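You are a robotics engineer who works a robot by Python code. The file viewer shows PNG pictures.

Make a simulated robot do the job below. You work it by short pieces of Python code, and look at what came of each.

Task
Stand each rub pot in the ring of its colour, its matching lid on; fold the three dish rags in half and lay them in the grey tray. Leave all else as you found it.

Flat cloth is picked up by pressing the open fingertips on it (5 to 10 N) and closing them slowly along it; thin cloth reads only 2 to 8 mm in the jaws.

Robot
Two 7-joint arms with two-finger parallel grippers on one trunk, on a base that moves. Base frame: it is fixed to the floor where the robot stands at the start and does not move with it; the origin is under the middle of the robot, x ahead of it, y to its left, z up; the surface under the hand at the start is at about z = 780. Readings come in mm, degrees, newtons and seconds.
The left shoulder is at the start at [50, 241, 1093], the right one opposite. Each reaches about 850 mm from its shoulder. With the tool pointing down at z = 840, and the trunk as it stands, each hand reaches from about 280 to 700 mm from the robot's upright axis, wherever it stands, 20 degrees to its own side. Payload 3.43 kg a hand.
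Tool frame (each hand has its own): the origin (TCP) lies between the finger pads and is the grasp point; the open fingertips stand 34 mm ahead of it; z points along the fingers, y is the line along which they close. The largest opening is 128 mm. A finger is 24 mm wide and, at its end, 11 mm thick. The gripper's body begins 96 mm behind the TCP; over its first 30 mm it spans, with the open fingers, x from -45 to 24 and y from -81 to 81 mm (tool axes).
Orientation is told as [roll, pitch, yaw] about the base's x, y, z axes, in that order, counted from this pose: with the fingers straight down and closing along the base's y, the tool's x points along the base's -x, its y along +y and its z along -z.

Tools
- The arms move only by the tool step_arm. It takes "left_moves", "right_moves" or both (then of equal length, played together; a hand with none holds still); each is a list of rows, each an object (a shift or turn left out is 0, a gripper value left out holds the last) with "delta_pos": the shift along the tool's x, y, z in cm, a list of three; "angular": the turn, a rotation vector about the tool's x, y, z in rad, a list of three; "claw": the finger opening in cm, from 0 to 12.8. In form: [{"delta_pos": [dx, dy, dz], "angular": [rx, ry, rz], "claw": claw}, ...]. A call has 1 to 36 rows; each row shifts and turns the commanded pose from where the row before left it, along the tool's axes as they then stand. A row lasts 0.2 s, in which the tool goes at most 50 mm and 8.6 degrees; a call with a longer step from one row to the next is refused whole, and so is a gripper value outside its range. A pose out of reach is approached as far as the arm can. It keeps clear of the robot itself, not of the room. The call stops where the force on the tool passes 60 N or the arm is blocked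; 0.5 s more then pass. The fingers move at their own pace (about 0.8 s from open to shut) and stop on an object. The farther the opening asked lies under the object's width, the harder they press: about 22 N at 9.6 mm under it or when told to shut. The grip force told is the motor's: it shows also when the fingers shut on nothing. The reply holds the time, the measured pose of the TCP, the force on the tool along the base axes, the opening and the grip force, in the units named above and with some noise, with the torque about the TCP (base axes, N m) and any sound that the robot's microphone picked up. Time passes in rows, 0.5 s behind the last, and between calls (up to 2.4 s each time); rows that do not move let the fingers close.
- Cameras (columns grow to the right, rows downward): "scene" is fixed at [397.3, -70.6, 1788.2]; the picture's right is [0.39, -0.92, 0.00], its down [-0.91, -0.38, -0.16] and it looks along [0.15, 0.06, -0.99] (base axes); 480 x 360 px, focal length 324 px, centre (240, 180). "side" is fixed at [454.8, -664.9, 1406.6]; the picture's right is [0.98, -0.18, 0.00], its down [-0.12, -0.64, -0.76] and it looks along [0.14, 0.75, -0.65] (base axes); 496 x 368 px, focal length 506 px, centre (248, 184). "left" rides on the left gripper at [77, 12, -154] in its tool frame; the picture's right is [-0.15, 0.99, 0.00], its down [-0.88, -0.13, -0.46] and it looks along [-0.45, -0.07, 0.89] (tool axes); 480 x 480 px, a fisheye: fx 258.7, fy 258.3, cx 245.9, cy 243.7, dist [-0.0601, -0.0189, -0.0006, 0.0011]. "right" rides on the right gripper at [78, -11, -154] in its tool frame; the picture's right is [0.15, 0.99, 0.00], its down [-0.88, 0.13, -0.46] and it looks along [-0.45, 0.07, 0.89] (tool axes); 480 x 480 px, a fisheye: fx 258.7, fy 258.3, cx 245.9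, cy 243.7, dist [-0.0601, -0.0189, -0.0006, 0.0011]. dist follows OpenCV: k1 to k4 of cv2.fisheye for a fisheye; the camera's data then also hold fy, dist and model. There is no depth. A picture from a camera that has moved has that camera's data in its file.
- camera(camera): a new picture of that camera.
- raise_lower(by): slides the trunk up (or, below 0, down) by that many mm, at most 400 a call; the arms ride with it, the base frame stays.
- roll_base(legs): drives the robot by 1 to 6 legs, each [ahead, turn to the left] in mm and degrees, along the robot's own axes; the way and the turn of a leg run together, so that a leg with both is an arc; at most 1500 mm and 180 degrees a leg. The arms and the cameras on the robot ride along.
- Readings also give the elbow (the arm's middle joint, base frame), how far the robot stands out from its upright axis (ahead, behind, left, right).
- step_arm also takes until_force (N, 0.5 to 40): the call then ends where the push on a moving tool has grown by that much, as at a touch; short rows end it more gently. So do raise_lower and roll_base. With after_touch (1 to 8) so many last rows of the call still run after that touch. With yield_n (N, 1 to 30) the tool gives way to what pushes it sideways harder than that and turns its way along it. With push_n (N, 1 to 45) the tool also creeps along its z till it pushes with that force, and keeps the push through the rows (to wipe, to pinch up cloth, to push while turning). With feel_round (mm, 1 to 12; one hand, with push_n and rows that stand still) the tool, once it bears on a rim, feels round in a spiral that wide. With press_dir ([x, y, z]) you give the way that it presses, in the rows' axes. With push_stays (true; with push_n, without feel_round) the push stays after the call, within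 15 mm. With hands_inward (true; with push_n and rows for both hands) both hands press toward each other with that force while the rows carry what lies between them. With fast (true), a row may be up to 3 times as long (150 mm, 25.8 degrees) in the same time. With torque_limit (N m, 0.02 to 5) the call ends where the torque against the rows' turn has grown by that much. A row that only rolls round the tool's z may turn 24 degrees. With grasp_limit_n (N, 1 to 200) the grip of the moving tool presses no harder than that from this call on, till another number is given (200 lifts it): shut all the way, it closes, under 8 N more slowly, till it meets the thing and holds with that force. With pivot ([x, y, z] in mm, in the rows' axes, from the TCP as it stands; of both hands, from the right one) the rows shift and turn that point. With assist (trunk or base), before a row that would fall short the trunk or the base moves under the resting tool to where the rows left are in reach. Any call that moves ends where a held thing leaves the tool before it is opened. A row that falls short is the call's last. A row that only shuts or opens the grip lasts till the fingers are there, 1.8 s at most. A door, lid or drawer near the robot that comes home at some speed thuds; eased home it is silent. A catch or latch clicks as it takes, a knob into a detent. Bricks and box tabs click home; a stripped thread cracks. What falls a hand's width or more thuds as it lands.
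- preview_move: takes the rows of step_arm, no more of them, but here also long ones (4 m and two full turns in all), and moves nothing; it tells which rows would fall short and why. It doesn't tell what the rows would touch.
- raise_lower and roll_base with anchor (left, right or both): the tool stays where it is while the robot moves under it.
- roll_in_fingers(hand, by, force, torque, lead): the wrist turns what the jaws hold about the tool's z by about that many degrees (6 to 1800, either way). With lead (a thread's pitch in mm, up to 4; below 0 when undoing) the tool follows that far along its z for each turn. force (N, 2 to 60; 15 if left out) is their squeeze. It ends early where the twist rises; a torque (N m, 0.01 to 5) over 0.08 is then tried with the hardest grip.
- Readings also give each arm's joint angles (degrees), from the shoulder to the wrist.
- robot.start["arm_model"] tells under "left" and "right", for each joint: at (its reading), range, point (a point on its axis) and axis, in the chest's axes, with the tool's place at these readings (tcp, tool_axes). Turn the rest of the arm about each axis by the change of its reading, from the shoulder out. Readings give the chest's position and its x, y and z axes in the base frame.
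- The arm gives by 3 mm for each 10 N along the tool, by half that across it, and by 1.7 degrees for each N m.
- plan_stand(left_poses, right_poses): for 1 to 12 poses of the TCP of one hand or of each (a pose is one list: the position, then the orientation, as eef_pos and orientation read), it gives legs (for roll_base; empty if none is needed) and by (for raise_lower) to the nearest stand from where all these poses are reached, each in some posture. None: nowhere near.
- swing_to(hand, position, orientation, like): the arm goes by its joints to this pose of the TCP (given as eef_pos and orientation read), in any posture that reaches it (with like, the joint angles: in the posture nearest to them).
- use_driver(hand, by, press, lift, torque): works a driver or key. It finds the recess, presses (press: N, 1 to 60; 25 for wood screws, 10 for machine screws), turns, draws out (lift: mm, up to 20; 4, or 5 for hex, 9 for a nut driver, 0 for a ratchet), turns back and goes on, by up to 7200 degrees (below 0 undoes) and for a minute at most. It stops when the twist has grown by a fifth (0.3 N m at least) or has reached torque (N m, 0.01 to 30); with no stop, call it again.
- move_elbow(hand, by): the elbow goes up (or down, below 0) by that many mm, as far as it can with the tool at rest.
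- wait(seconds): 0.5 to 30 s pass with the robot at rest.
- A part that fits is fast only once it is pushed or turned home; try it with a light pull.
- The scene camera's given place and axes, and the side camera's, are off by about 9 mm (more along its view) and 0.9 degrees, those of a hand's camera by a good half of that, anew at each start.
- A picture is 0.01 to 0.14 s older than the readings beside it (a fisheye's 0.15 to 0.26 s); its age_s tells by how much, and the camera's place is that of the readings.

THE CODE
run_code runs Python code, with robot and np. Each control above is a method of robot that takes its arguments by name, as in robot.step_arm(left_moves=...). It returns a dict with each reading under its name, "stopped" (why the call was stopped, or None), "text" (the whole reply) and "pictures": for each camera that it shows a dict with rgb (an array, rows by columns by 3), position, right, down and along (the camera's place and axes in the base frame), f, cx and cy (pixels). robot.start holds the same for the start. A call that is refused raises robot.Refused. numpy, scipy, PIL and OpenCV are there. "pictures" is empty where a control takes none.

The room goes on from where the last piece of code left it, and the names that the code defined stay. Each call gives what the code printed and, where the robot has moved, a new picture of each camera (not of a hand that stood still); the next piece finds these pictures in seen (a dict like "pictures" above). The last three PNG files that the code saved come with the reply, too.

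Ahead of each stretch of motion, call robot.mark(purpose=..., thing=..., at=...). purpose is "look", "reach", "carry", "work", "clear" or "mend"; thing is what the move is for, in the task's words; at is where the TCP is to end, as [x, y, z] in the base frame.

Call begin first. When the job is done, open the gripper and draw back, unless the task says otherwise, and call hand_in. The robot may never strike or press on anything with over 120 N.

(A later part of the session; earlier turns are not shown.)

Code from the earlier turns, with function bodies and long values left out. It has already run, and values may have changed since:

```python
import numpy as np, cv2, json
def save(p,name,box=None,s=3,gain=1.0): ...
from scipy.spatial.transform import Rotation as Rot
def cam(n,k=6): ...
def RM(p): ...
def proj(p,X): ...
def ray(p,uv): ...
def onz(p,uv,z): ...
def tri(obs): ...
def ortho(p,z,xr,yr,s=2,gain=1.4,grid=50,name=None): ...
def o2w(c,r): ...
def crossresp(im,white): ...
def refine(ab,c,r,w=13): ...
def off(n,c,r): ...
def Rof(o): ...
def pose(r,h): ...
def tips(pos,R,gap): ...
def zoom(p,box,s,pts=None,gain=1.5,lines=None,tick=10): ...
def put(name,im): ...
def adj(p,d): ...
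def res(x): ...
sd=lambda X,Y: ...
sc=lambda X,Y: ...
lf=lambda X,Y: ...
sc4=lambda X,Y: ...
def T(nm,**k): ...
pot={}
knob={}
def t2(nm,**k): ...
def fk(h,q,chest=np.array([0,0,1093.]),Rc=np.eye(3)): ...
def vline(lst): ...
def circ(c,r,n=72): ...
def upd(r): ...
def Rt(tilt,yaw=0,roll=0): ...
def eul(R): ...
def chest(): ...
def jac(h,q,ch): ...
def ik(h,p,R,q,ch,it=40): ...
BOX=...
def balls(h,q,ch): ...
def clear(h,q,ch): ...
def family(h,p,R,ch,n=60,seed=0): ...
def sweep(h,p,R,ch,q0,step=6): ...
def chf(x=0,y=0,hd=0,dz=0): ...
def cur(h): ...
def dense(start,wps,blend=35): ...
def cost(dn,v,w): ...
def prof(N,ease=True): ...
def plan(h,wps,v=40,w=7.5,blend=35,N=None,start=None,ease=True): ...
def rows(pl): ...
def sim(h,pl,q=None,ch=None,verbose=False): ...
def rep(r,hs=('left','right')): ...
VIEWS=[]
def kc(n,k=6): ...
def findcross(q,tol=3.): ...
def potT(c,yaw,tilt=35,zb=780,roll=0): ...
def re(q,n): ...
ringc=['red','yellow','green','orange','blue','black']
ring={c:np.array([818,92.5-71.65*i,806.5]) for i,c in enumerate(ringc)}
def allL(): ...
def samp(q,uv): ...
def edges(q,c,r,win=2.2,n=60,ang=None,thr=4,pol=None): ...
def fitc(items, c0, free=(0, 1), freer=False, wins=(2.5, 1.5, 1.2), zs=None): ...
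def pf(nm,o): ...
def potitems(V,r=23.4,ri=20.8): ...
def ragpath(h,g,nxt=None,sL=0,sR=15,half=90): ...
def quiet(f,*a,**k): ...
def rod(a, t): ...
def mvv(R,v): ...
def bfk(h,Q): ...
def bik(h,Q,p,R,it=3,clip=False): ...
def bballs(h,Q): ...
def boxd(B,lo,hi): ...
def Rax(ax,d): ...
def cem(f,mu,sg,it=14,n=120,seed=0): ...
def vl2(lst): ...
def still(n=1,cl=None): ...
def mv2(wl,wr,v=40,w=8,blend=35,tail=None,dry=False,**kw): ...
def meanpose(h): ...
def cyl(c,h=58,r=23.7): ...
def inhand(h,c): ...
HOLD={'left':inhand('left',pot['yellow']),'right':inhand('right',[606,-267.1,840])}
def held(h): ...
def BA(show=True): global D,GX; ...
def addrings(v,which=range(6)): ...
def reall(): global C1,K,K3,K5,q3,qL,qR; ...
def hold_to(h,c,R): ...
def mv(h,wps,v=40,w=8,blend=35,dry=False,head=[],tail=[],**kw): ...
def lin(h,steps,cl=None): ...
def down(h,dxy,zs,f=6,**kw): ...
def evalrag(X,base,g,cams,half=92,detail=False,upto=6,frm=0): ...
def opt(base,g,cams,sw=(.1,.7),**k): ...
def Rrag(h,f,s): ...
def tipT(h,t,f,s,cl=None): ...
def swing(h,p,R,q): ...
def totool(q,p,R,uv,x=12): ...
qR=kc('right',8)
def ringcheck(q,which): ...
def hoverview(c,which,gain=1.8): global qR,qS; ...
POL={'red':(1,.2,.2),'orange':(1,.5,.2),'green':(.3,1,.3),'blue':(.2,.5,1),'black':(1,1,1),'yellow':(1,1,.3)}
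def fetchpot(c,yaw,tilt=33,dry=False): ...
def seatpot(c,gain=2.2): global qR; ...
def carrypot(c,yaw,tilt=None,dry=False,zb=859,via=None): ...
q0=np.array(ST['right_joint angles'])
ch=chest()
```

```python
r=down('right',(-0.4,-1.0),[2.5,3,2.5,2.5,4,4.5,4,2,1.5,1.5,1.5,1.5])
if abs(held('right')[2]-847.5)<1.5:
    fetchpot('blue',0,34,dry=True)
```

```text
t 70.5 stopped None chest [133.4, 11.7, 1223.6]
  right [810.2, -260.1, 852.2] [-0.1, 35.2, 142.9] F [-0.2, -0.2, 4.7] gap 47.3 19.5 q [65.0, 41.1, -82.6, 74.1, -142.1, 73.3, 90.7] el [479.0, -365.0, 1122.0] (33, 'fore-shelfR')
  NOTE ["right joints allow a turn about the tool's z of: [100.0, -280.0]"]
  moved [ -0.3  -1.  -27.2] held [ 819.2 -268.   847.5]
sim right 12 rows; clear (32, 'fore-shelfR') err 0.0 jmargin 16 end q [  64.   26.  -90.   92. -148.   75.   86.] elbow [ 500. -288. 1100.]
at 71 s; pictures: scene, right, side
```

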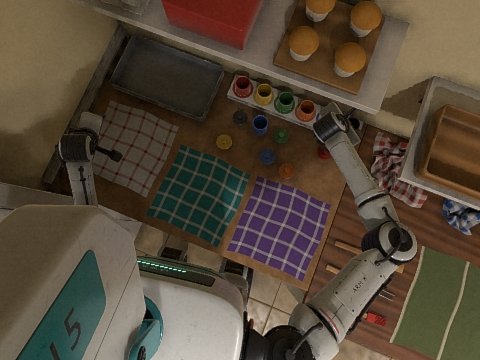

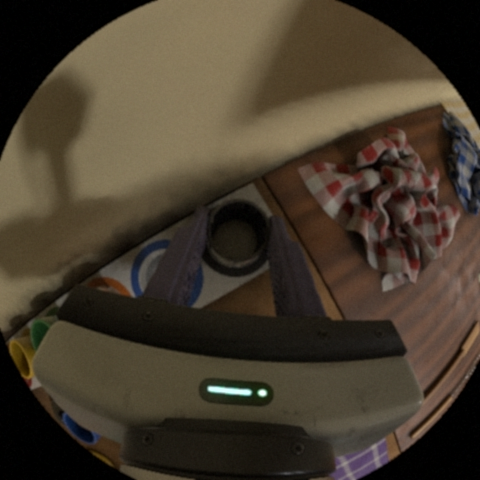

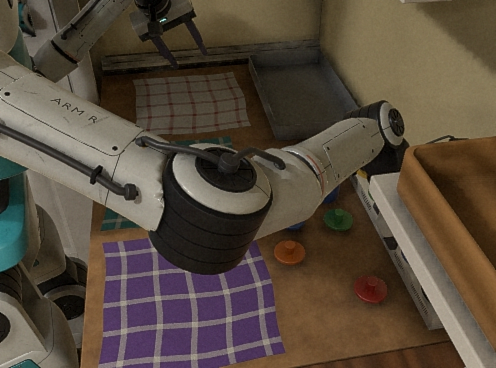

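```python
OFF={'left':np.zeros(3),'right':np.array([0,0,-2.2])}
def mv(h,wps,v=40,w=8,blend=35,dry=False,head=[],tail=[],**kw):
    p,R=cur(h);pl=plan(h,wps,v,w,blend,start=(p+OFF[h],R))
    if dry: return sim(h,pl)
    r=robot.step_arm(**{h+'_moves':head+rows(pl)+tail},**kw);rep(r,(h,));OFF[h]=np.zeros(3)
    print('  aim',np.round(wps[-1][0],1),'err',(np.array(r[h+'_eef_pos'])-wps[-1][0]).round(1));return r
r=fetchpot('blue',0,34);seatpot('blue',2.5)
for yaw in(-10,-15):carrypot('blue',yaw,dry=True,zb=857)
```

```text
t 75.2 stopped None chest [133.9, 11.4, 1223.3]
  right [711.3, -3.7, 844.5] [-0.3, 33.9, 179.8] F [-1.0, -1.9, 0.7] gap 47.3 20.4 q [63.5, 26.0, -88.5, 92.0, -148.5, 75.5, 84.9] el [499.0, -289.0, 1096.0] (69, 'elbow-shelfR')
  NOTE ["right joints allow a turn about the tool's z of: [100.0, -290.0]"]
  aim [711.1  -4.1 845.2] err [ 0.2  0.4 -0.7]
blue inner [721.9  -4.6 839.5] dr 0.11 n 43 med 0.11
   prior [722.2  -4.1 839.5] [722.2  -3.7 839.5]
   in hand [ 6.   0.9 10.1]
sim right 11 rows; clear (31, 'wrist-shelf') err 0.0 jmargin 17 end q [  67.   45.  -82.   84. -137.   65.   70.] elbow [ 474. -380. 1134.]
sim right 11 rows; clear (31, 'wrist-shelf') err 0.0 jmargin 17 end q [  67.   43.  -82.   83. -139.   68.   75.] elbow [ 479. -371. 1132.]
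at 75 s; pictures: scene, right, side, a.png
```

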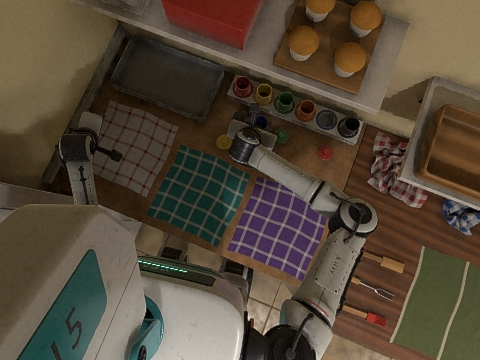

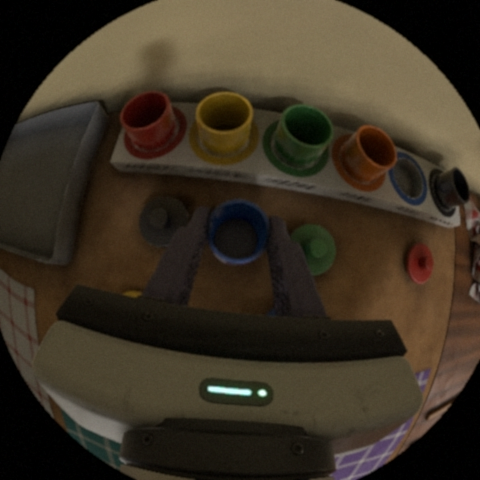

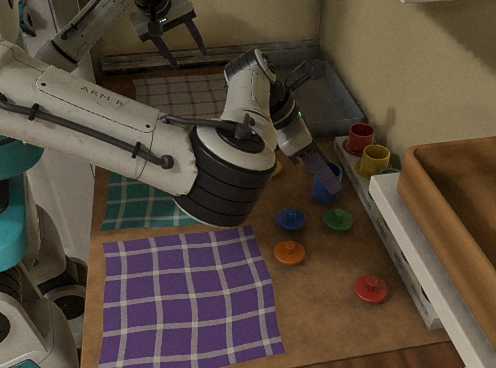

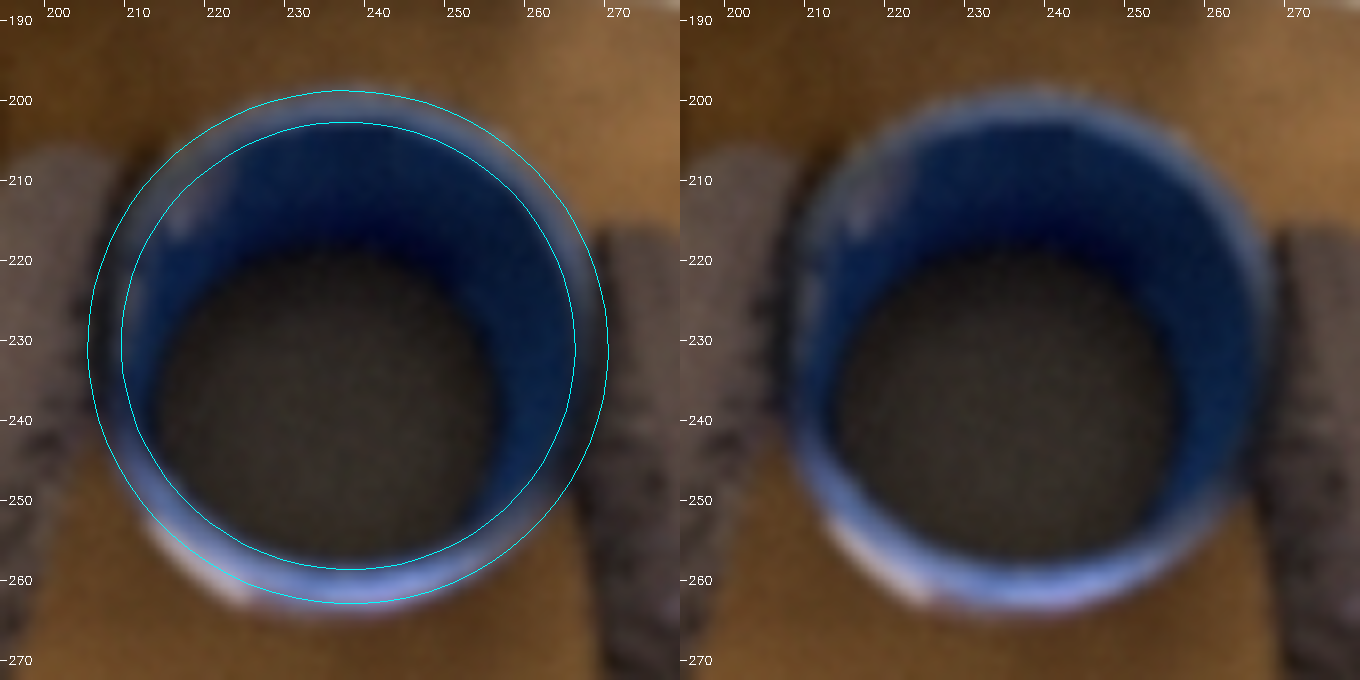

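```python
carrypot('blue',-10,dry=True,zb=828,via=[735,-185])
r=carrypot('blue',-10,zb=828,via=[735,-185]);hoverview('blue',['blue'])
```

```text
sim right 10 rows; clear (35, 'fore-shelfR') err 0.0 jmargin 17 end q [  68.   45.  -83.   84. -137.   65.   70.] elbow [ 475. -380. 1136.]
t 78.0 stopped None chest [134.0, 11.4, 1223.2]
  right [809.9, -191.7, 881.0] [0.2, 34.0, 170.0] F [-0.2, -2.0, -0.8] gap 47.3 20.2 q [68.2, 44.5, -83.9, 83.8, -137.0, 64.6, 70.3] el [476.0, -380.0, 1138.0] (36, 'fore-shelfR')
  NOTE ["right joints allow a turn about the tool's z of: [130.0, -270.0]"]
  aim [ 809.8 -191.6  880.7] err [ 0.1 -0.1  0.3]
held model [ 820.2 -194.4  876. ] ring [ 820.1 -194.3  807.5]
   ring blue [ 0.3 -1.1] 0.8 33 0.09
at 78 s; pictures: scene, right, side, a.png, b.png
```

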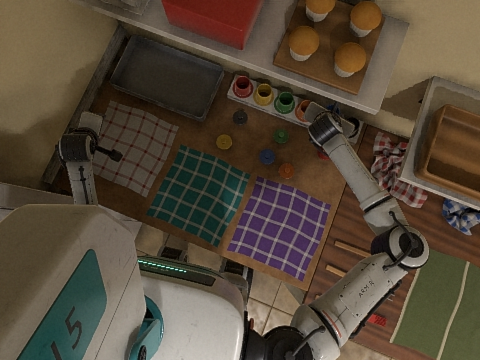

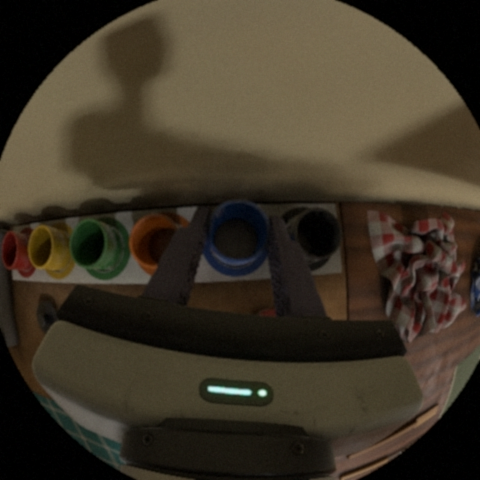

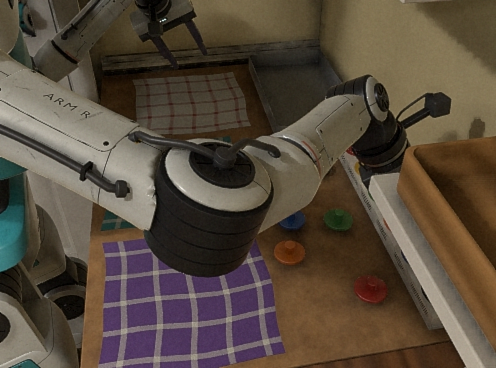

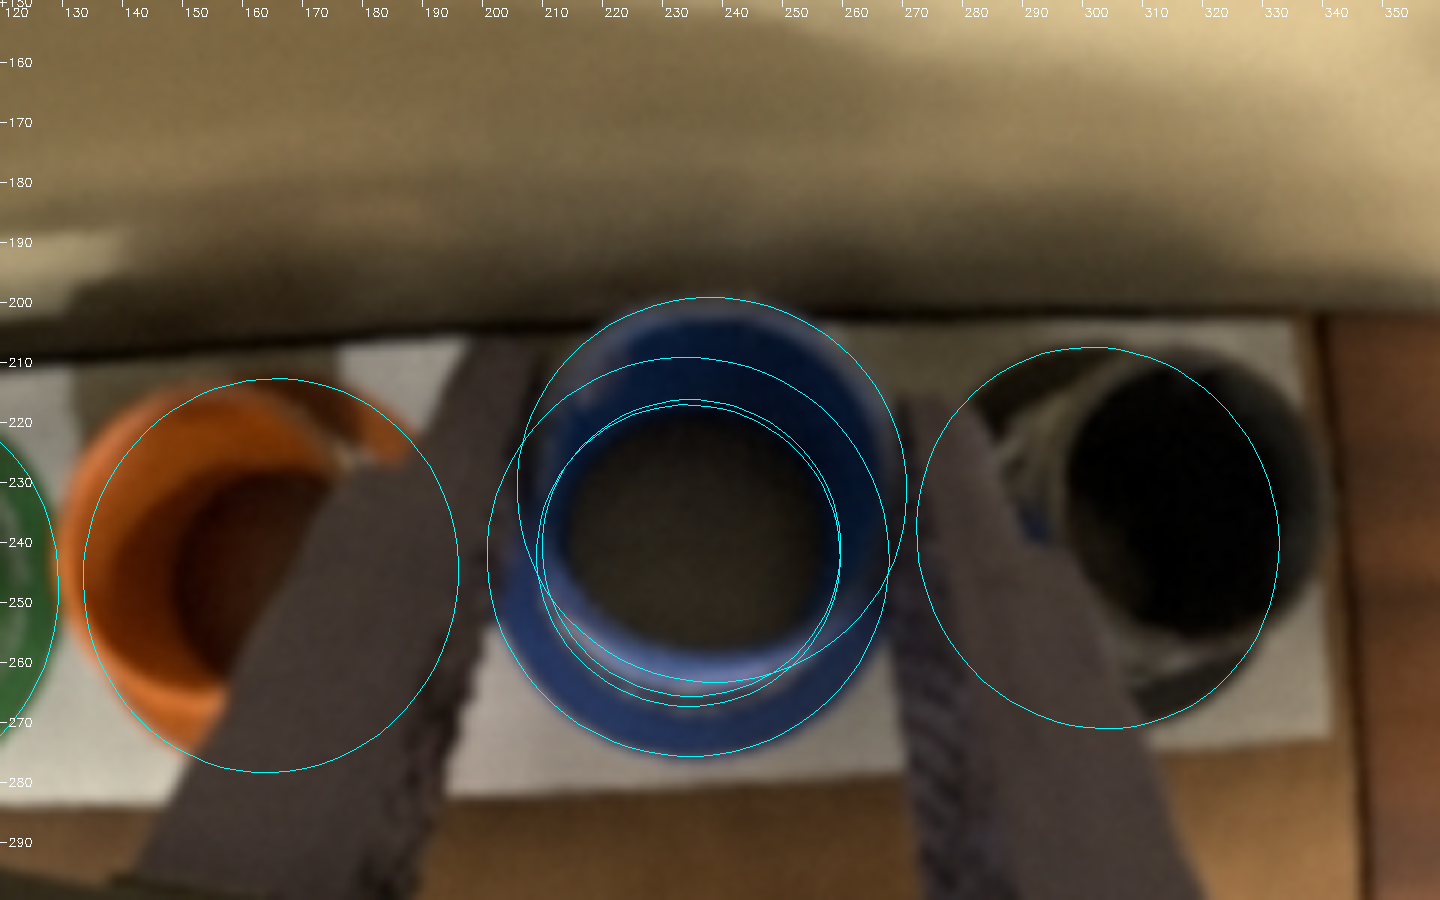

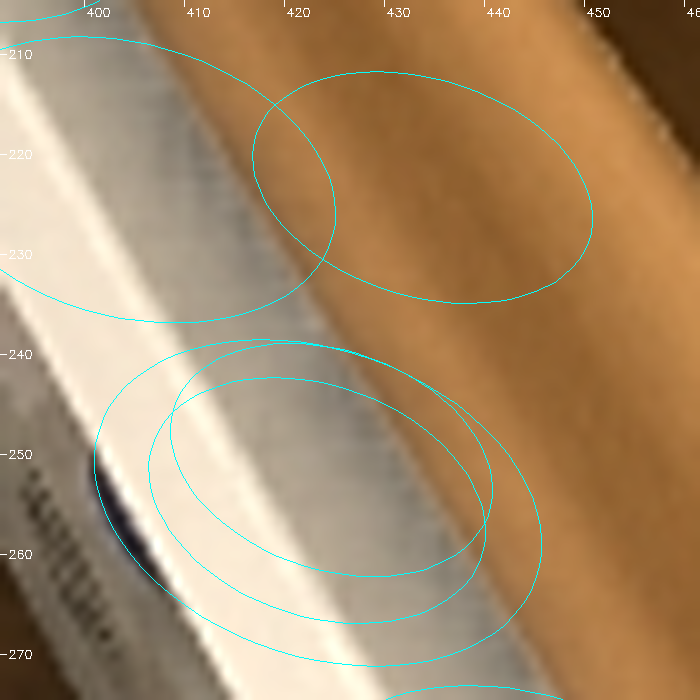

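```python
r=down('right',(0,-0.9),[3,3,2.5,2.5,4,5,4,2.5,1.5,1.5,1.5,1.5])
VV={i:re(v['p'],v['n']) for i,v in enumerate(VIEWS)}
LIDPOL={'red':(-.3,1,.6),'orange':(-1,-.3,.6),'green':(1,-.2,.3),'blue':(1,.3,-.8),'yellow':(-1,-1,.5),'black':(1,.5,-.3)}
lid={}
for c,ids in dict(red=[8,9,11,1,0],orange=[8,9,1,0,6],green=[8,9,11,1,0],blue=[8,9,11,1,0],yellow=[2,6,12,0],black=[2,6,12,0]).items():
    c0=np.r_[knob[c][:2]+[1,.3],791]
    lid[c]=pf(c,fitc([(VV[i],0,25,(0,100),LIDPOL[c]) for i in ids],c0,free=(0,1,2),freer=True,wins=(2.5,1.5,1.2)))
def lidL(c,r=25): return [circ(c,r),circ(c+[0,0,16],8)]
put('a.png',zoom(VV[11],(40,110,310,260),6,gain=1.8,lines=sum([lidL(c) for c in lid.values()],[])))
put('b.png',zoom(VV[12],(90,75,180,195),8,gain=2.2,lines=sum([lidL(c) for c in lid.values()],[])))
put('c.png',zoom(VV[1],(250,150,400,310),8,gain=1.5,lines=sum([lidL(c) for c in lid.values()],[])))
```

```text
t 81.2 stopped stopped in row 12 (right hand): the force on the tool changed by as much as was asked; the commanded pose now lies on the row's line, as far along as the tool got chest [133.9, 11.4, 1223.2]
  right [809.8, -192.7, 852.7] [0.3, 34.1, 170.0] F [-1.4, -1.2, 0.7] gap 47.3 20.2 q [65.4, 43.2, -84.4, 81.0, -139.4, 61.6, 71.4] el [475.0, -374.0, 1125.0] (39, 'fore-shelfR')
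  NOTE ["right joints allow a turn about the tool's z of: [130.0, -270.0]", "stopped in row 12 (right hand): the force on the tool changed by as much as was asked; the commanded pose now lies on the row's line, as far along as the tool got"]
  moved [ -0.1  -1.  -28.3] held [ 820.1 -195.5  847.7]
red [ 726.7 -226.6  786.1] dr 0.25 n 78 med 0.21
orange [ 620.8 -135.9  790.4] dr -0.09 n 170 med 0.1
green [723.4 -76.2 788.6] dr -1.19 n 109 med 0.39
blue [642.1 -60.9 790. ] dr -0.31 n 164 med 0.1
yellow [635.4  84.5 790.6] dr -0.74 n 132 med 0.22
black [730.3  67.2 790.8] dr -0.4 n 47 med 0.18
at 81 s; pictures: scene, right, side, a.png, b.png, c.png
```

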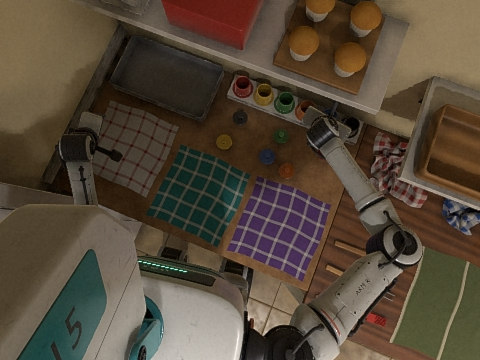

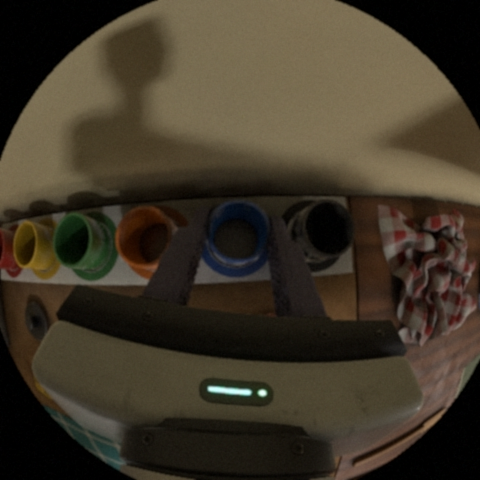

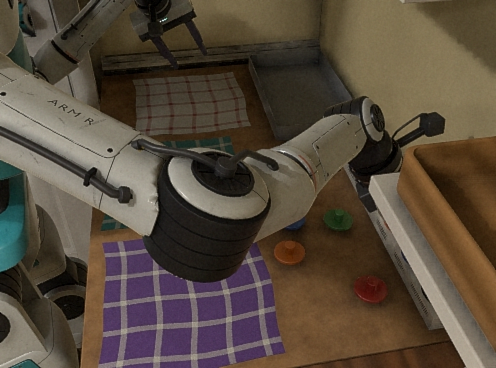

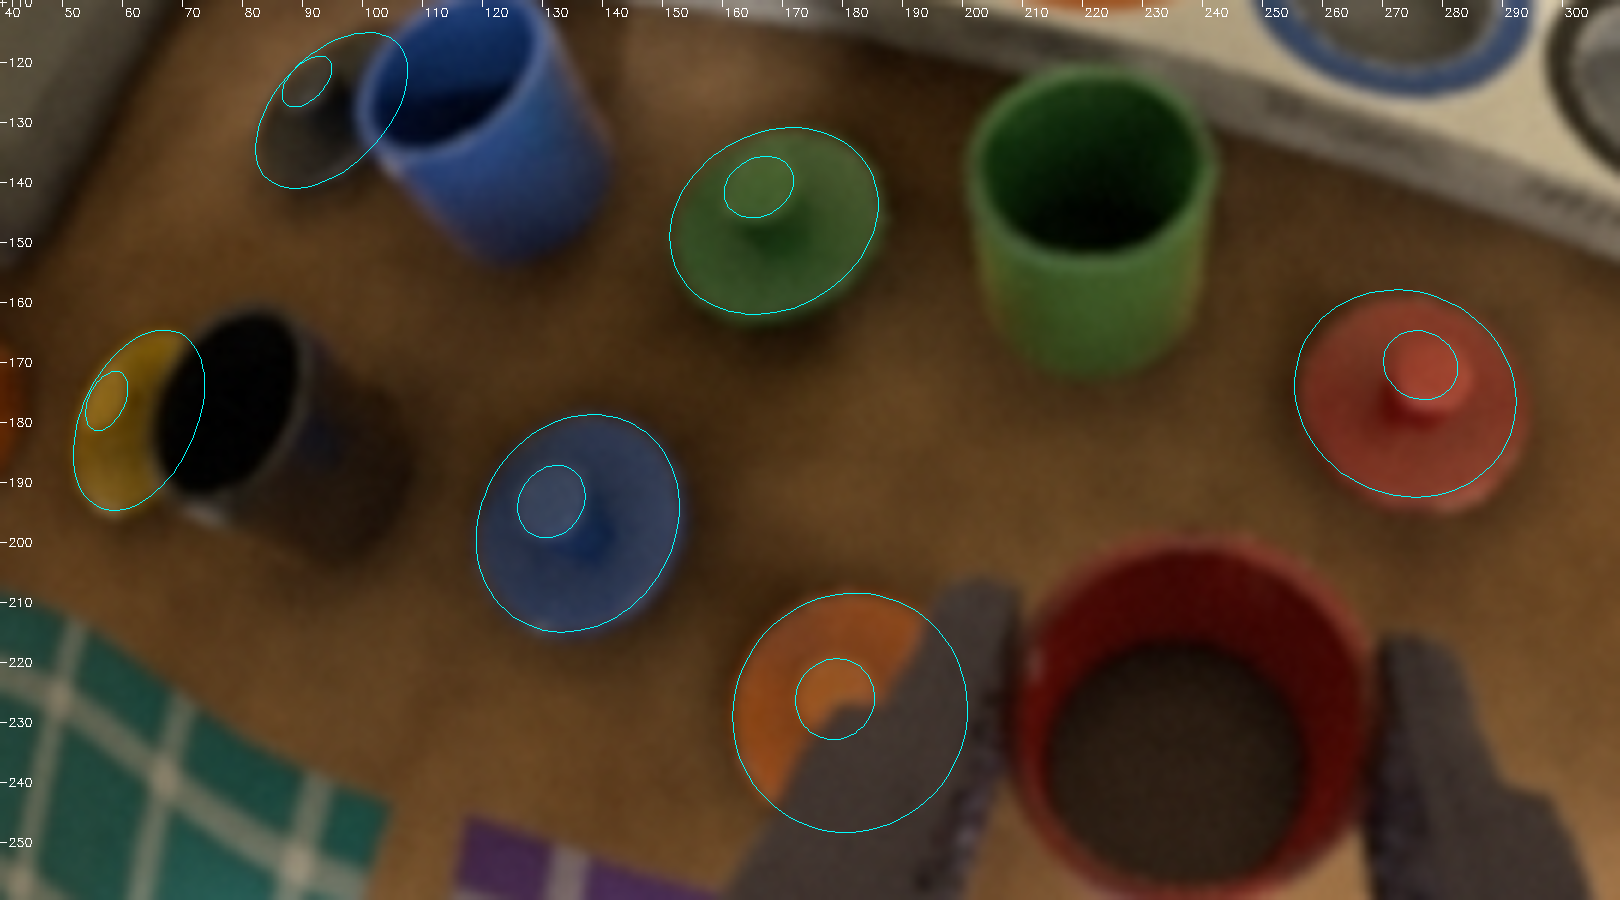

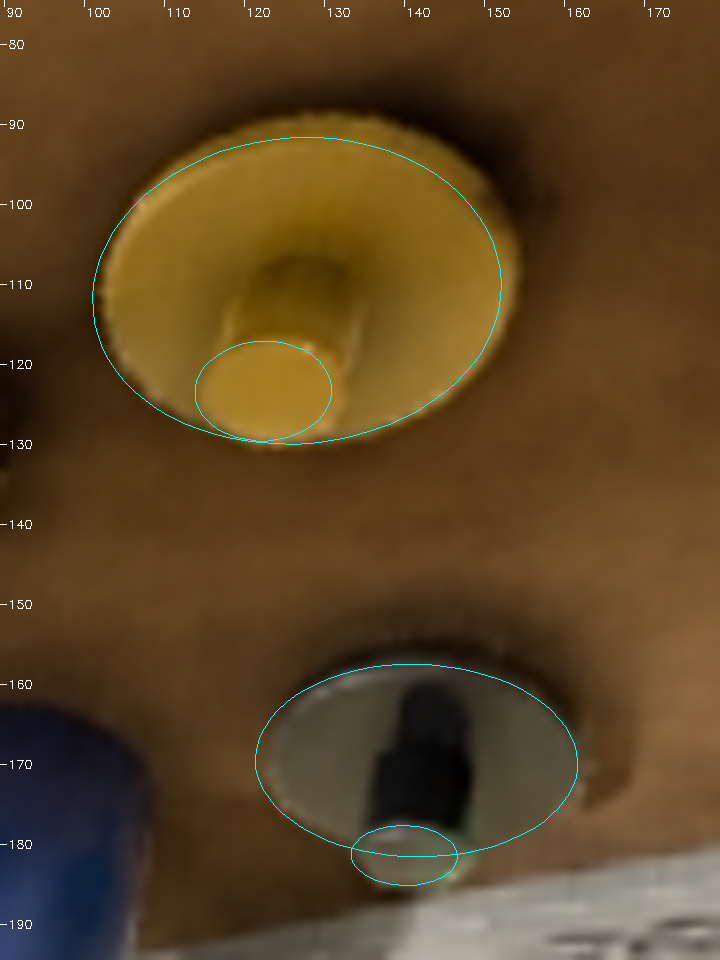

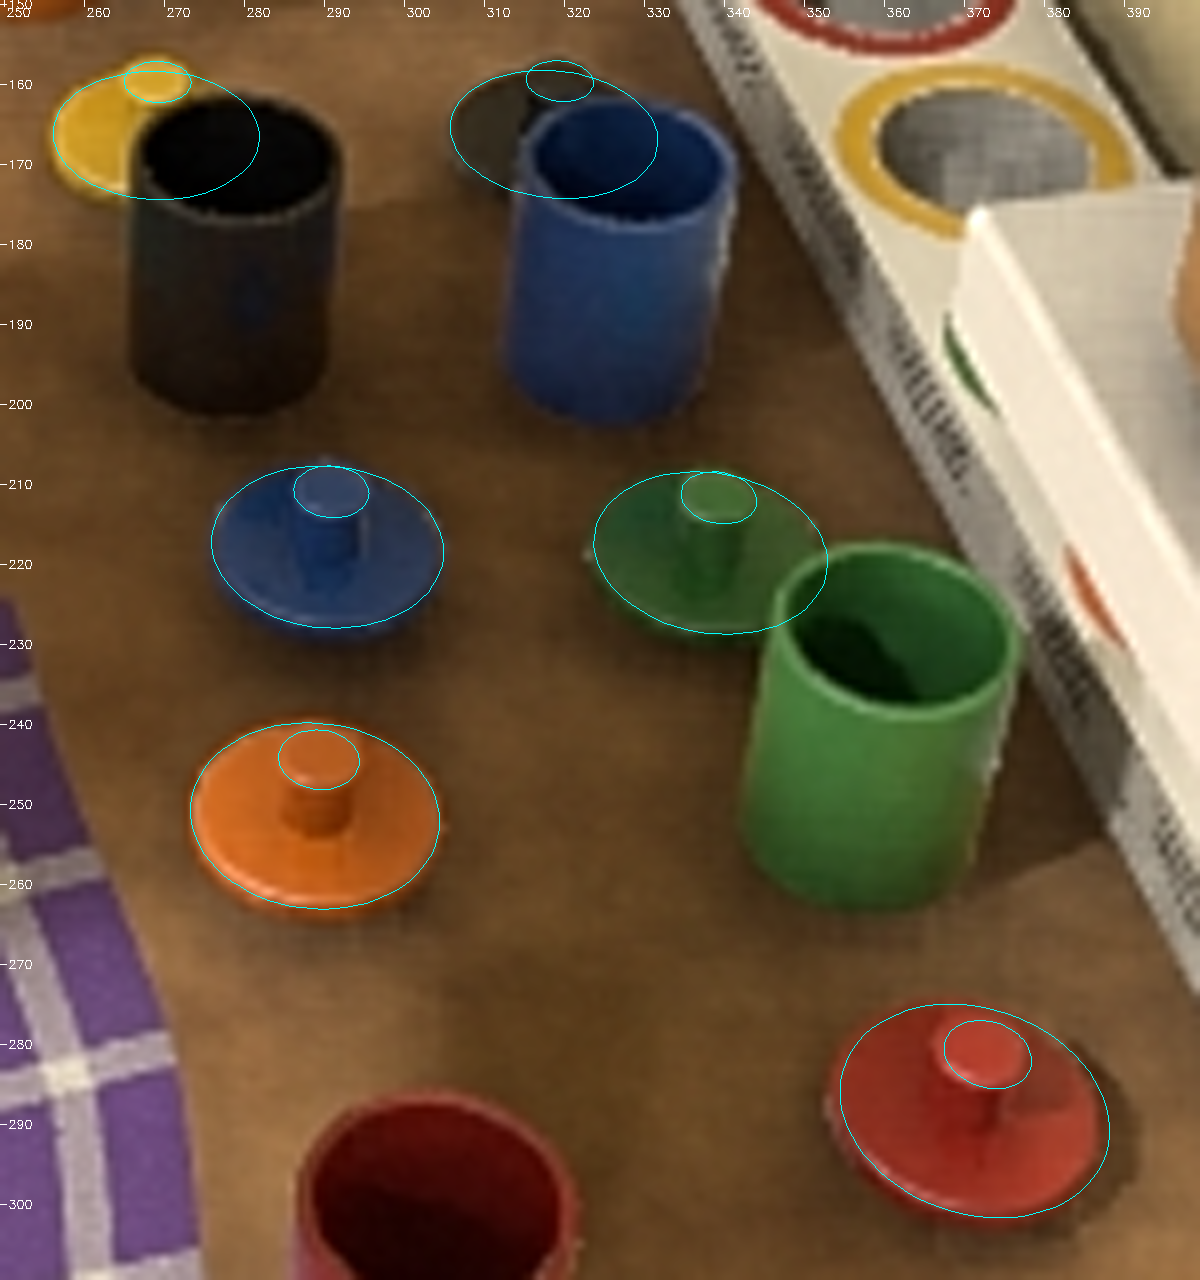

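```python
lid={c:np.array(v+(790.5,)) for c,v in dict(red=(722,-229),green=(722,-77.5),blue=(641.7,-61.8),orange=(620.6,-135.9),yellow=(635.2,85),black=(729,67.8)).items()}
def fetchlid(c,yaw,tilt=33,dry=False,op=58,lift=46):
    p0,Rc=cur('right');p,R=potT(lid[c],yaw,tilt,zb=764.3,roll=180);f=np.array([np.cos(np.radians(yaw)),np.sin(np.radians(yaw)),0]);p=p-.5*f
    fc=Rc[:,2].copy();fc[2]=0;fc/=np.linalg.norm(fc)
    up=p0-8*fc+[0,0,lift];pre=p-4*f+[0,0,42]
    d=pre-up;d[2]=0;L=np.linalg.norm(d);w=[(up,Rc,None,16)]
    # stay high until clear of the rack's pots
    k=min(1,max(0,(up[0]-745)/max(up[0]-pre[0],1)))
    Rm=Rc@Rot.from_rotvec(k*Rot.from_matrix(Rc.T@R).as_rotvec()).as_matrix()
    w+=[(up+d*k,Rm,36,25),(pre,R,36,25),(p,R)]
    if dry: return mv('right',w,dry=True)
    robot.mark(purpose='reach',thing=c+' lid',at=list(p))
    return mv('right',w,v=34,head=still(1,op),tail=still(1)+still(2,7))
RIM={c:np.r_[ring[c][:2],847.6] for c in ringc}
def seatlid(c,gain=2.2):
    global qR
    qR=kc('right',8);p,R=cur('right');c0=lid[c].copy();y=R[:,1];c0=c0-y*((c0-p)@y-.9)
    o=fitc([(qR,0,25,None,None)],c0,freer=True,wins=(2.5,1.5,1.2));cc=pf(c+' disc',o);print('   prior',lid[c],c0.round(1))
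    HOLD['right']=inhand('right',cc);print('   in hand',HOLD['right'][0].round(1))
    o2=fitc([(qR,0,20.9,None,POL[c])],RIM[c],freer=True,wins=(2.5,1.5,1.2));pf('pot rim',o2);print('   ring',ring[c].round(1))
    put('a.png',np.hstack([zoom(qR,(195,188,280,283),8,gain=gain,lines=[circ(cc,25+o[1]),circ(cc+[0,0,16],8)]),zoom(qR,(195,188,280,283),8,gain=gain)]))
    u=proj(qR,RIM[c])[0].astype(int);put('b.png',zoom(qR,(max(u[0]-45,0),max(u[1]-40,0),min(u[0]+45,480),u[1]+50),8,gain=gain,lines=[circ(o2[0],20.9+o2[1]),circ(o2[0],24)]))
fetchlid('red',-15,dry=True);r=fetchlid('red',-15);seatlid('red')
```

```text
sim right 7 rows; clear (37, 'fore-shelfR') err 0.0 jmargin 17 end q [  59.   56.  -87.  103. -147.   67.   87.] elbow [ 430. -430. 1125.]
t 84.5 stopped None chest [133.9, 11.4, 1222.7]
  right [711.4, -225.0, 829.0] [-0.1, 32.8, 164.8] F [-0.9, -0.7, -0.1] gap 15.6 20.7 q [58.8, 55.4, -86.3, 102.5, -147.1, 67.4, 87.3] el [430.0, -429.0, 1124.0] (73, 'fore-shelfR')
  NOTE ["right joints allow a turn about the tool's z of: [110.0, -290.0]"]
  aim [ 711.4 -226.2  829.4] err [-0.   1.2 -0.4]
red disc [ 722.6 -230.2  790.5] dr 0.46 n 29 med 0.31
   prior [ 722.  -229.   790.5] [ 722.1 -228.8  790.5]
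   in hand [-10.6   2.1  39. ]
pot rim [826.   98.9 847.6] dr 7.14 n 7 med 0.01
   ring [819.9  94.  807.5]
at 85 s; pictures: scene, right, side, a.png, b.png
```

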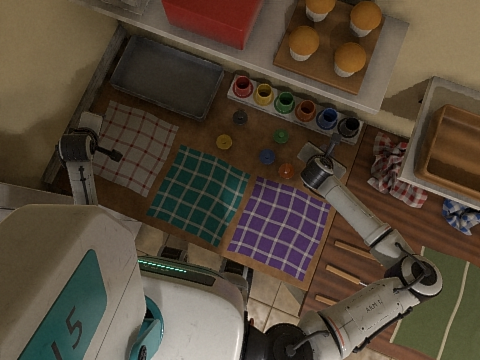

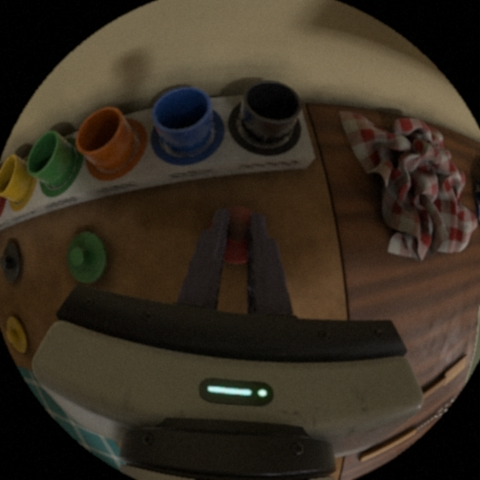

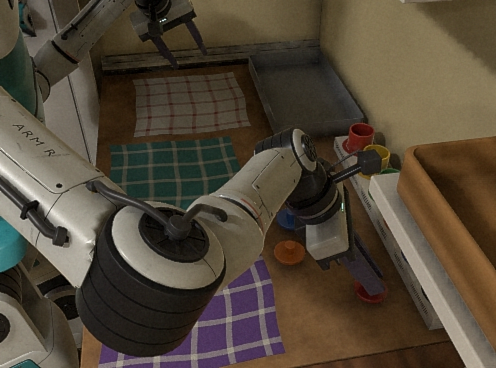

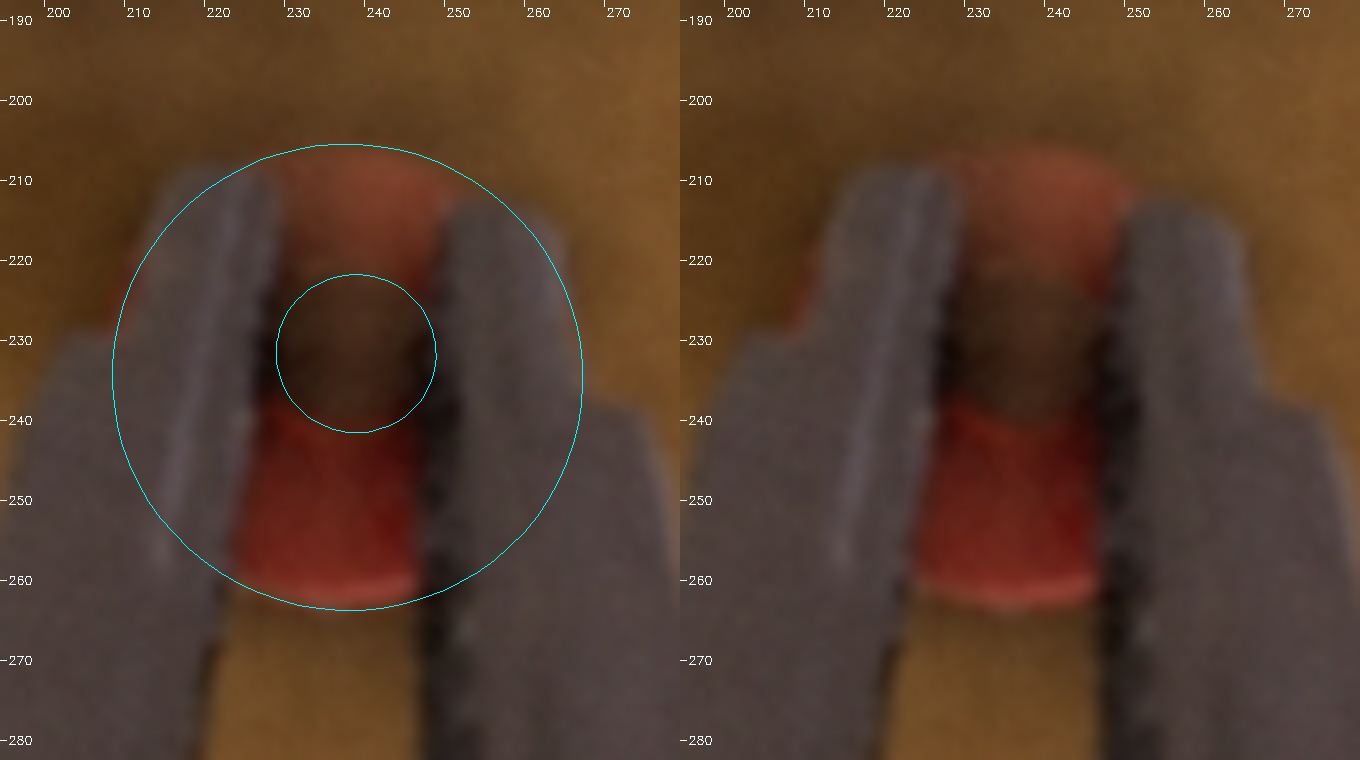

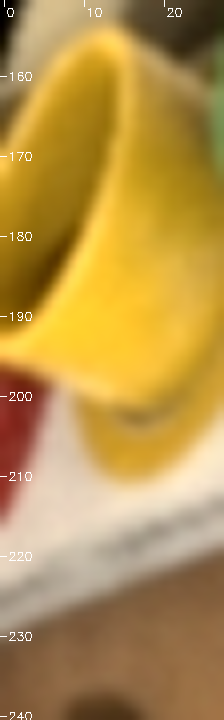

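```python
HOLD['right']=(np.array([-10.6,1.3,39.0]),HOLD['right'][1])
qs_=kc('scene',10)
for c in ringc:
    o=fitc([(qs_,0,20.9,None,POL[c])],RIM[c],freer=True,wins=(1.5,1.2,1.));print(c,(o[0]-RIM[c]).round(1),round(o[1],1),o[2],round(o[3],2))
def carrylid(c,yaw,dry=False,d=(0,0)):
    p0,Rc=cur('right');y0=np.degrees(np.arctan2(Rc[1,2],Rc[0,2]));Rz=lambda k:Rot.from_euler('z',k*(yaw-y0),degrees=True).as_matrix()@Rc
    Rp=Rz(1);tg=hold_to('right',np.r_[RIM[c][:2]+d,864.5],Rp);zt=tg[2]+14
    dv=tg-p0;dv[2]=0;k=np.clip((742-p0[0])/dv[0],0.15,.6)
    w=[(p0+[0,0,38],Rc,None,25),(np.r_[(p0+dv*k)[:2],zt],Rz(k+.15),None,30),(np.r_[tg[:2],zt],Rp,None,12),(tg,Rp)]
    if dry:return mv('right',w,dry=True)
    robot.mark(purpose='carry',thing=c+' lid',at=list(tg-[0,0,13]))
    return mv('right',w,v=38,tail=still(2))
def lidview(c,which=(),gain=2.):
    global qR,qS
    qR=kc('right',8);qS=kc('side',8);hr=held('right');print('held model',hr.round(1),'rim',RIM[c].round(1))
    o=fitc([(qR,0,33.6,None,(1,1,1))],ring[c]);print('   own ring',(o[0]-ring[c]).round(1),o[2],round(o[3],2))
    for k in which:
        o=fitc([(qR,0,20.9,None,POL[k])],RIM[k],freer=True,wins=(2,1.5,1.2));print('   rim',k,(o[0]-RIM[k]).round(1),round(o[1],1),o[2],round(o[3],2))
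    Ls=[circ(hr,25),circ(hr+[0,0,16],8)]+[circ(ring[k],33.6) for k in ringc]+[circ(RIM[k],24) for k in ringc]
    put('a.png',np.vstack([zoom(qR,(120,185,360,295),6,gain=gain,lines=Ls),zoom(qR,(120,185,360,295),6,gain=gain)]))
    u=proj(qS,RIM[c])[0].astype(int);b=(u[0]-28,u[1]-30,min(u[0]+28,496),u[1]+30);put('b.png',np.hstack([zoom(qS,b,12,lines=[circ(hr,25),circ(RIM[c],24)]),zoom(qS,b,12)]))
carrylid('red',15,dry=True);r=carrylid('red',15,d=(-.5,-.3));lidview('red',['yellow','green'])
```

```text
red [-0.8  0.7  0. ] -0.7 63 0.1
yellow [ 0.1 -0.2  0. ] -0.6 63 0.08
green [ 0.7 -0.3  0. ] -0.7 63 0.11
orange [-0.6  1.1  0. ] -0.6 63 0.1
blue [ 0.2 -0.5  0. ] -0.5 63 0.09
black [ 0.1 -1.2  0. ] -0.4 63 0.18
sim right 12 rows; clear (32, 'wrist-shelf') err 0.0 jmargin 18 end q [  73.    9.  -84.   59. -132.   63.   54.] elbow [ 522. -192. 1136.]
t 87.6 stopped None chest [134.0, 11.5, 1223.0]
  right [807.5, 91.0, 904.2] [-0.4, 32.8, -165.4] F [-1.3, -0.8, -0.5] gap 15.6 20.3 q [73.3, 8.9, -84.0, 60.0, -131.8, 62.8, 53.7] el [522.0, -194.0, 1136.0] (44, 'wrist-shelf')
  NOTE ["right joints allow a turn about the tool's z of: [140.0, -240.0]"]
  aim [807.2  91.8 903. ] err [ 0.3 -0.8  1.2]
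held model [819.6  93.1 865.7] rim [819.9  94.  847.6]
   own ring [-0.8 -0.   0. ] 15 0.1
   rim yellow [-0. -1.  0.] -0.3 63 0.08
   rim green [ 0.6 -0.8  0. ] -0.4 63 0.1
at 88 s; pictures: scene, right, side, a.png, b.png
```

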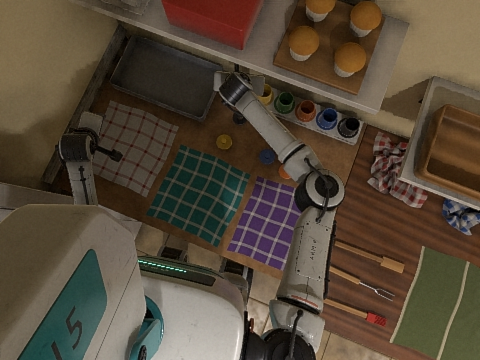

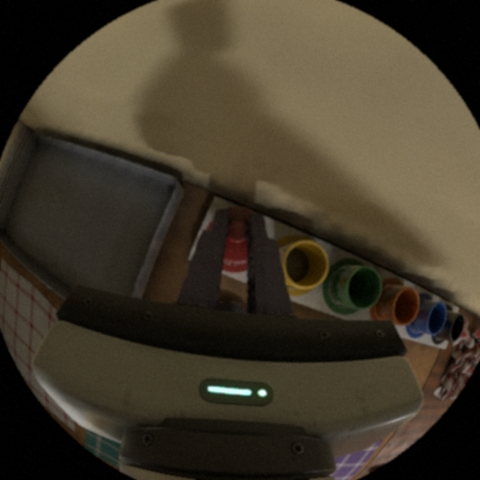

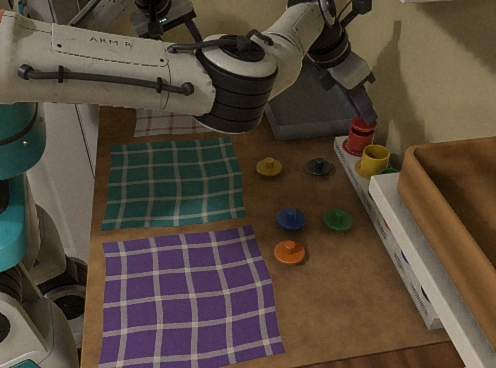

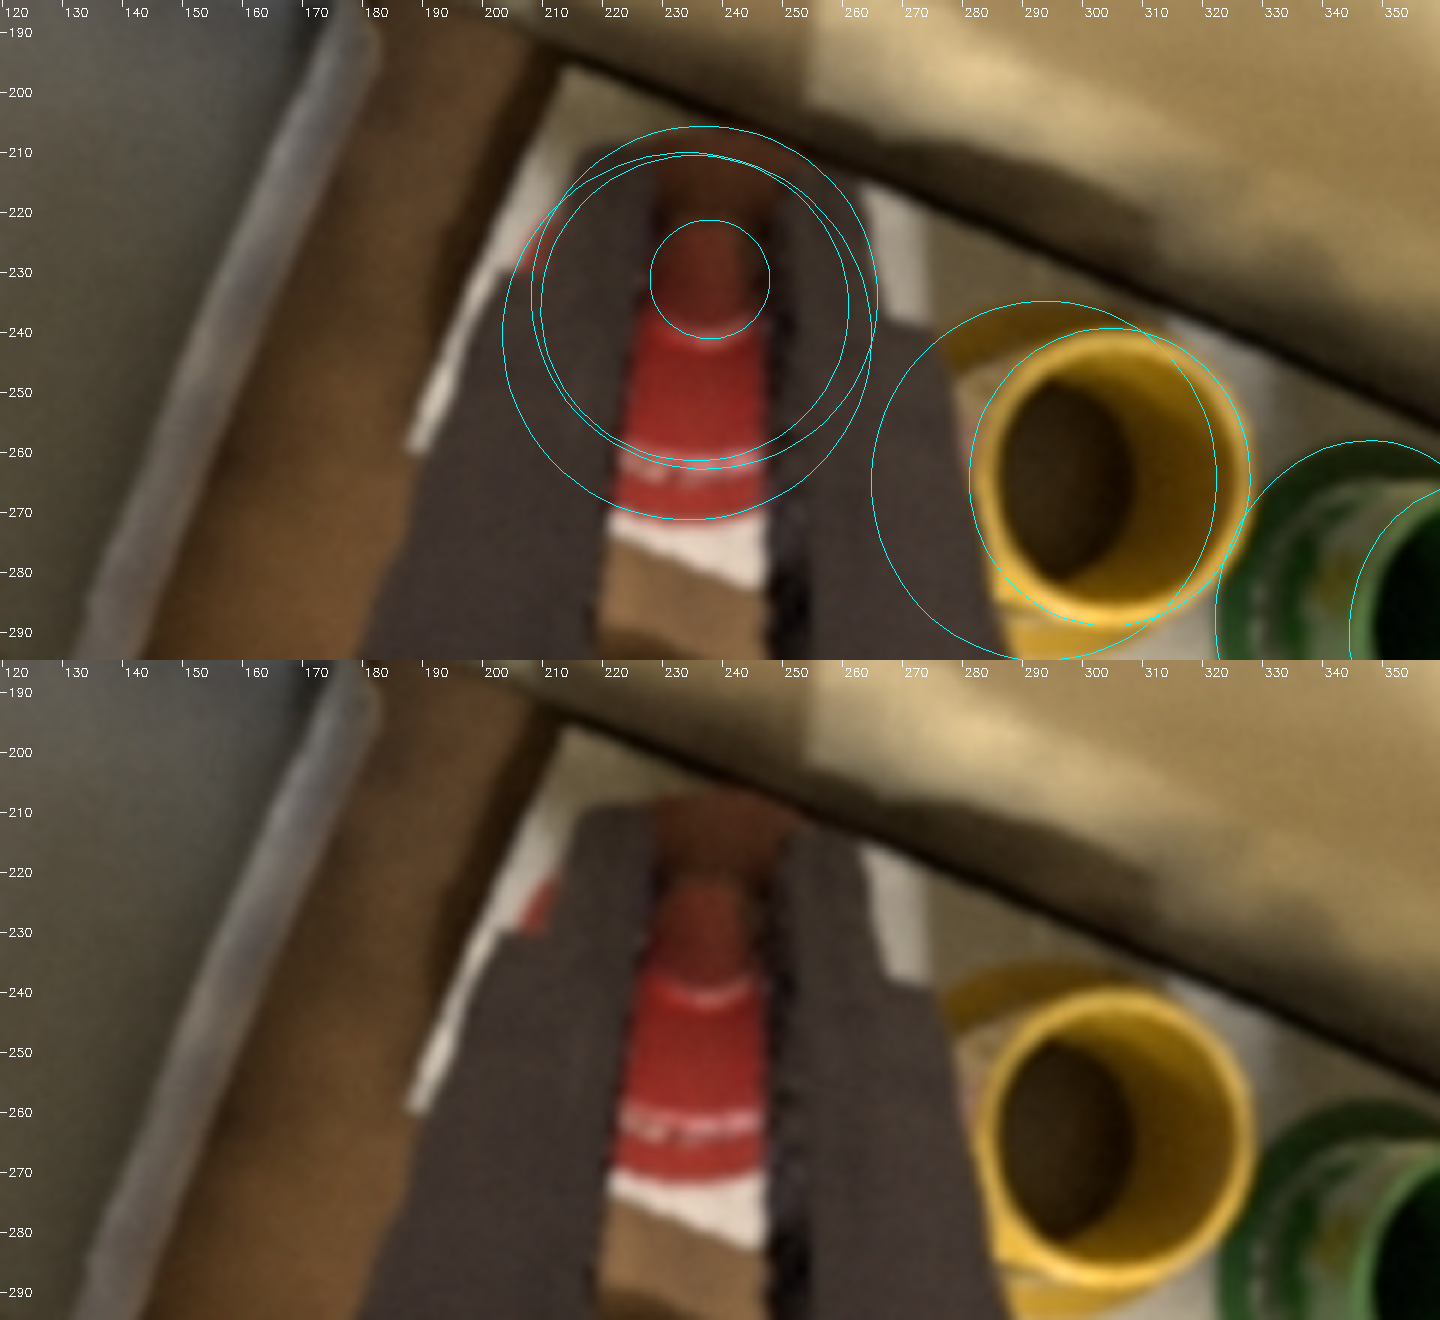

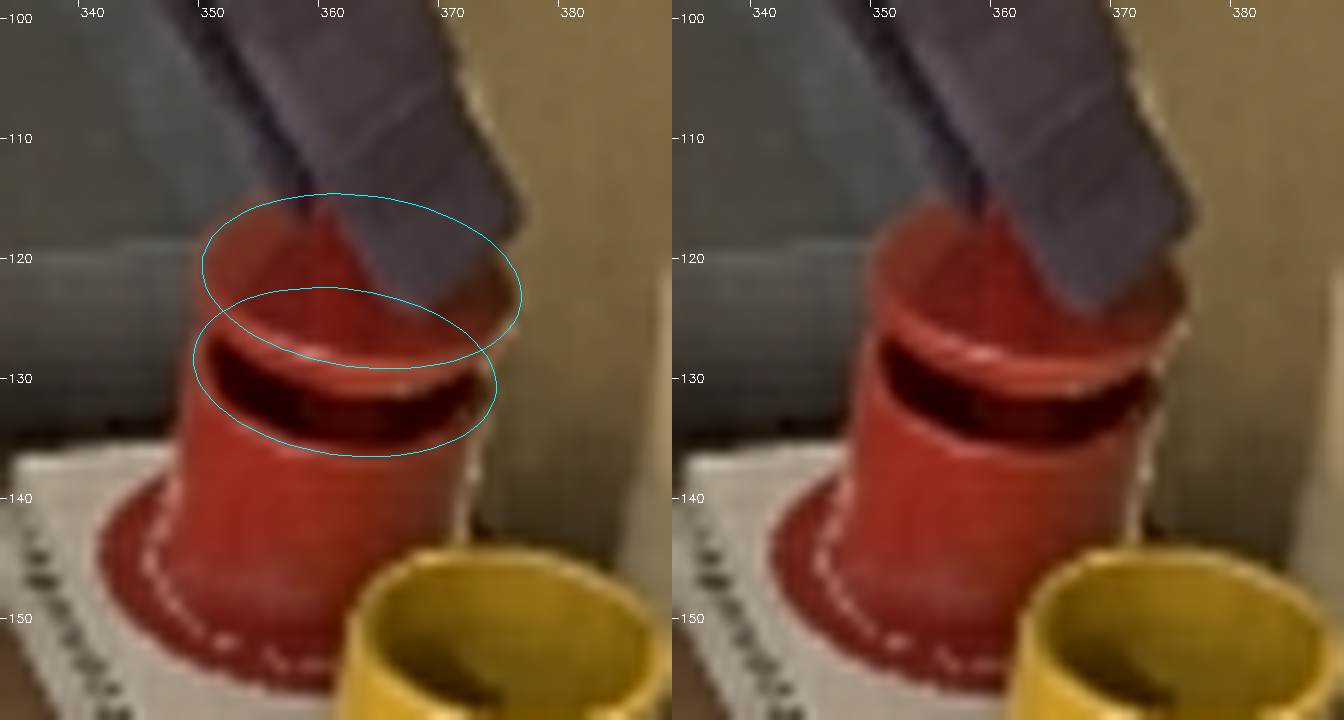

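```python
ROFF=dict(red=(-.8,.7),yellow=(.1,-.2),green=(.7,-.3),orange=(-.6,1.1),blue=(.2,-.5),black=(.1,-1.2))
for c in ringc:RIM[c][:2]+=ROFF[c]
r=down('right',(-0.4,0.9),[2.5,2.5,2,1.5,1.5,1.5,1.5,1.5,1.5,1.5,1.5])
qS=kc('side',8);u=proj(qS,RIM['red'])[0].astype(int);b=(u[0]-28,u[1]-30,u[0]+28,u[1]+30);put('b.png',np.hstack([zoom(qS,b,12,lines=[circ(held('right'),25),circ(RIM['red'],24)]),zoom(qS,b,12)]))
```

```text
t 90.5 stopped stopped in row 11 (right hand): the force on the tool changed by as much as was asked; the commanded pose now lies on the row's line, as far along as the tool got chest [133.8, 11.5, 1222.9]
  right [807.5, 92.7, 890.0] [-0.4, 32.9, -165.4] F [-1.8, -0.8, 0.8] gap 15.6 20.7 q [72.1, 8.0, -84.5, 58.2, -132.6, 61.2, 53.8] el [520.0, -189.0, 1130.0] (53, 'cam-back')
  NOTE ["right joints allow a turn about the tool's z of: [140.0, -240.0]", "stopped in row 11 (right hand): the force on the tool changed by as much as was asked; the commanded pose now lies on the row's line, as far along as the tool got"]
  moved [  0.    1.7 -14.2] held [819.7  94.8 851.5]
at 91 s; pictures: scene, right, side, b.png
```

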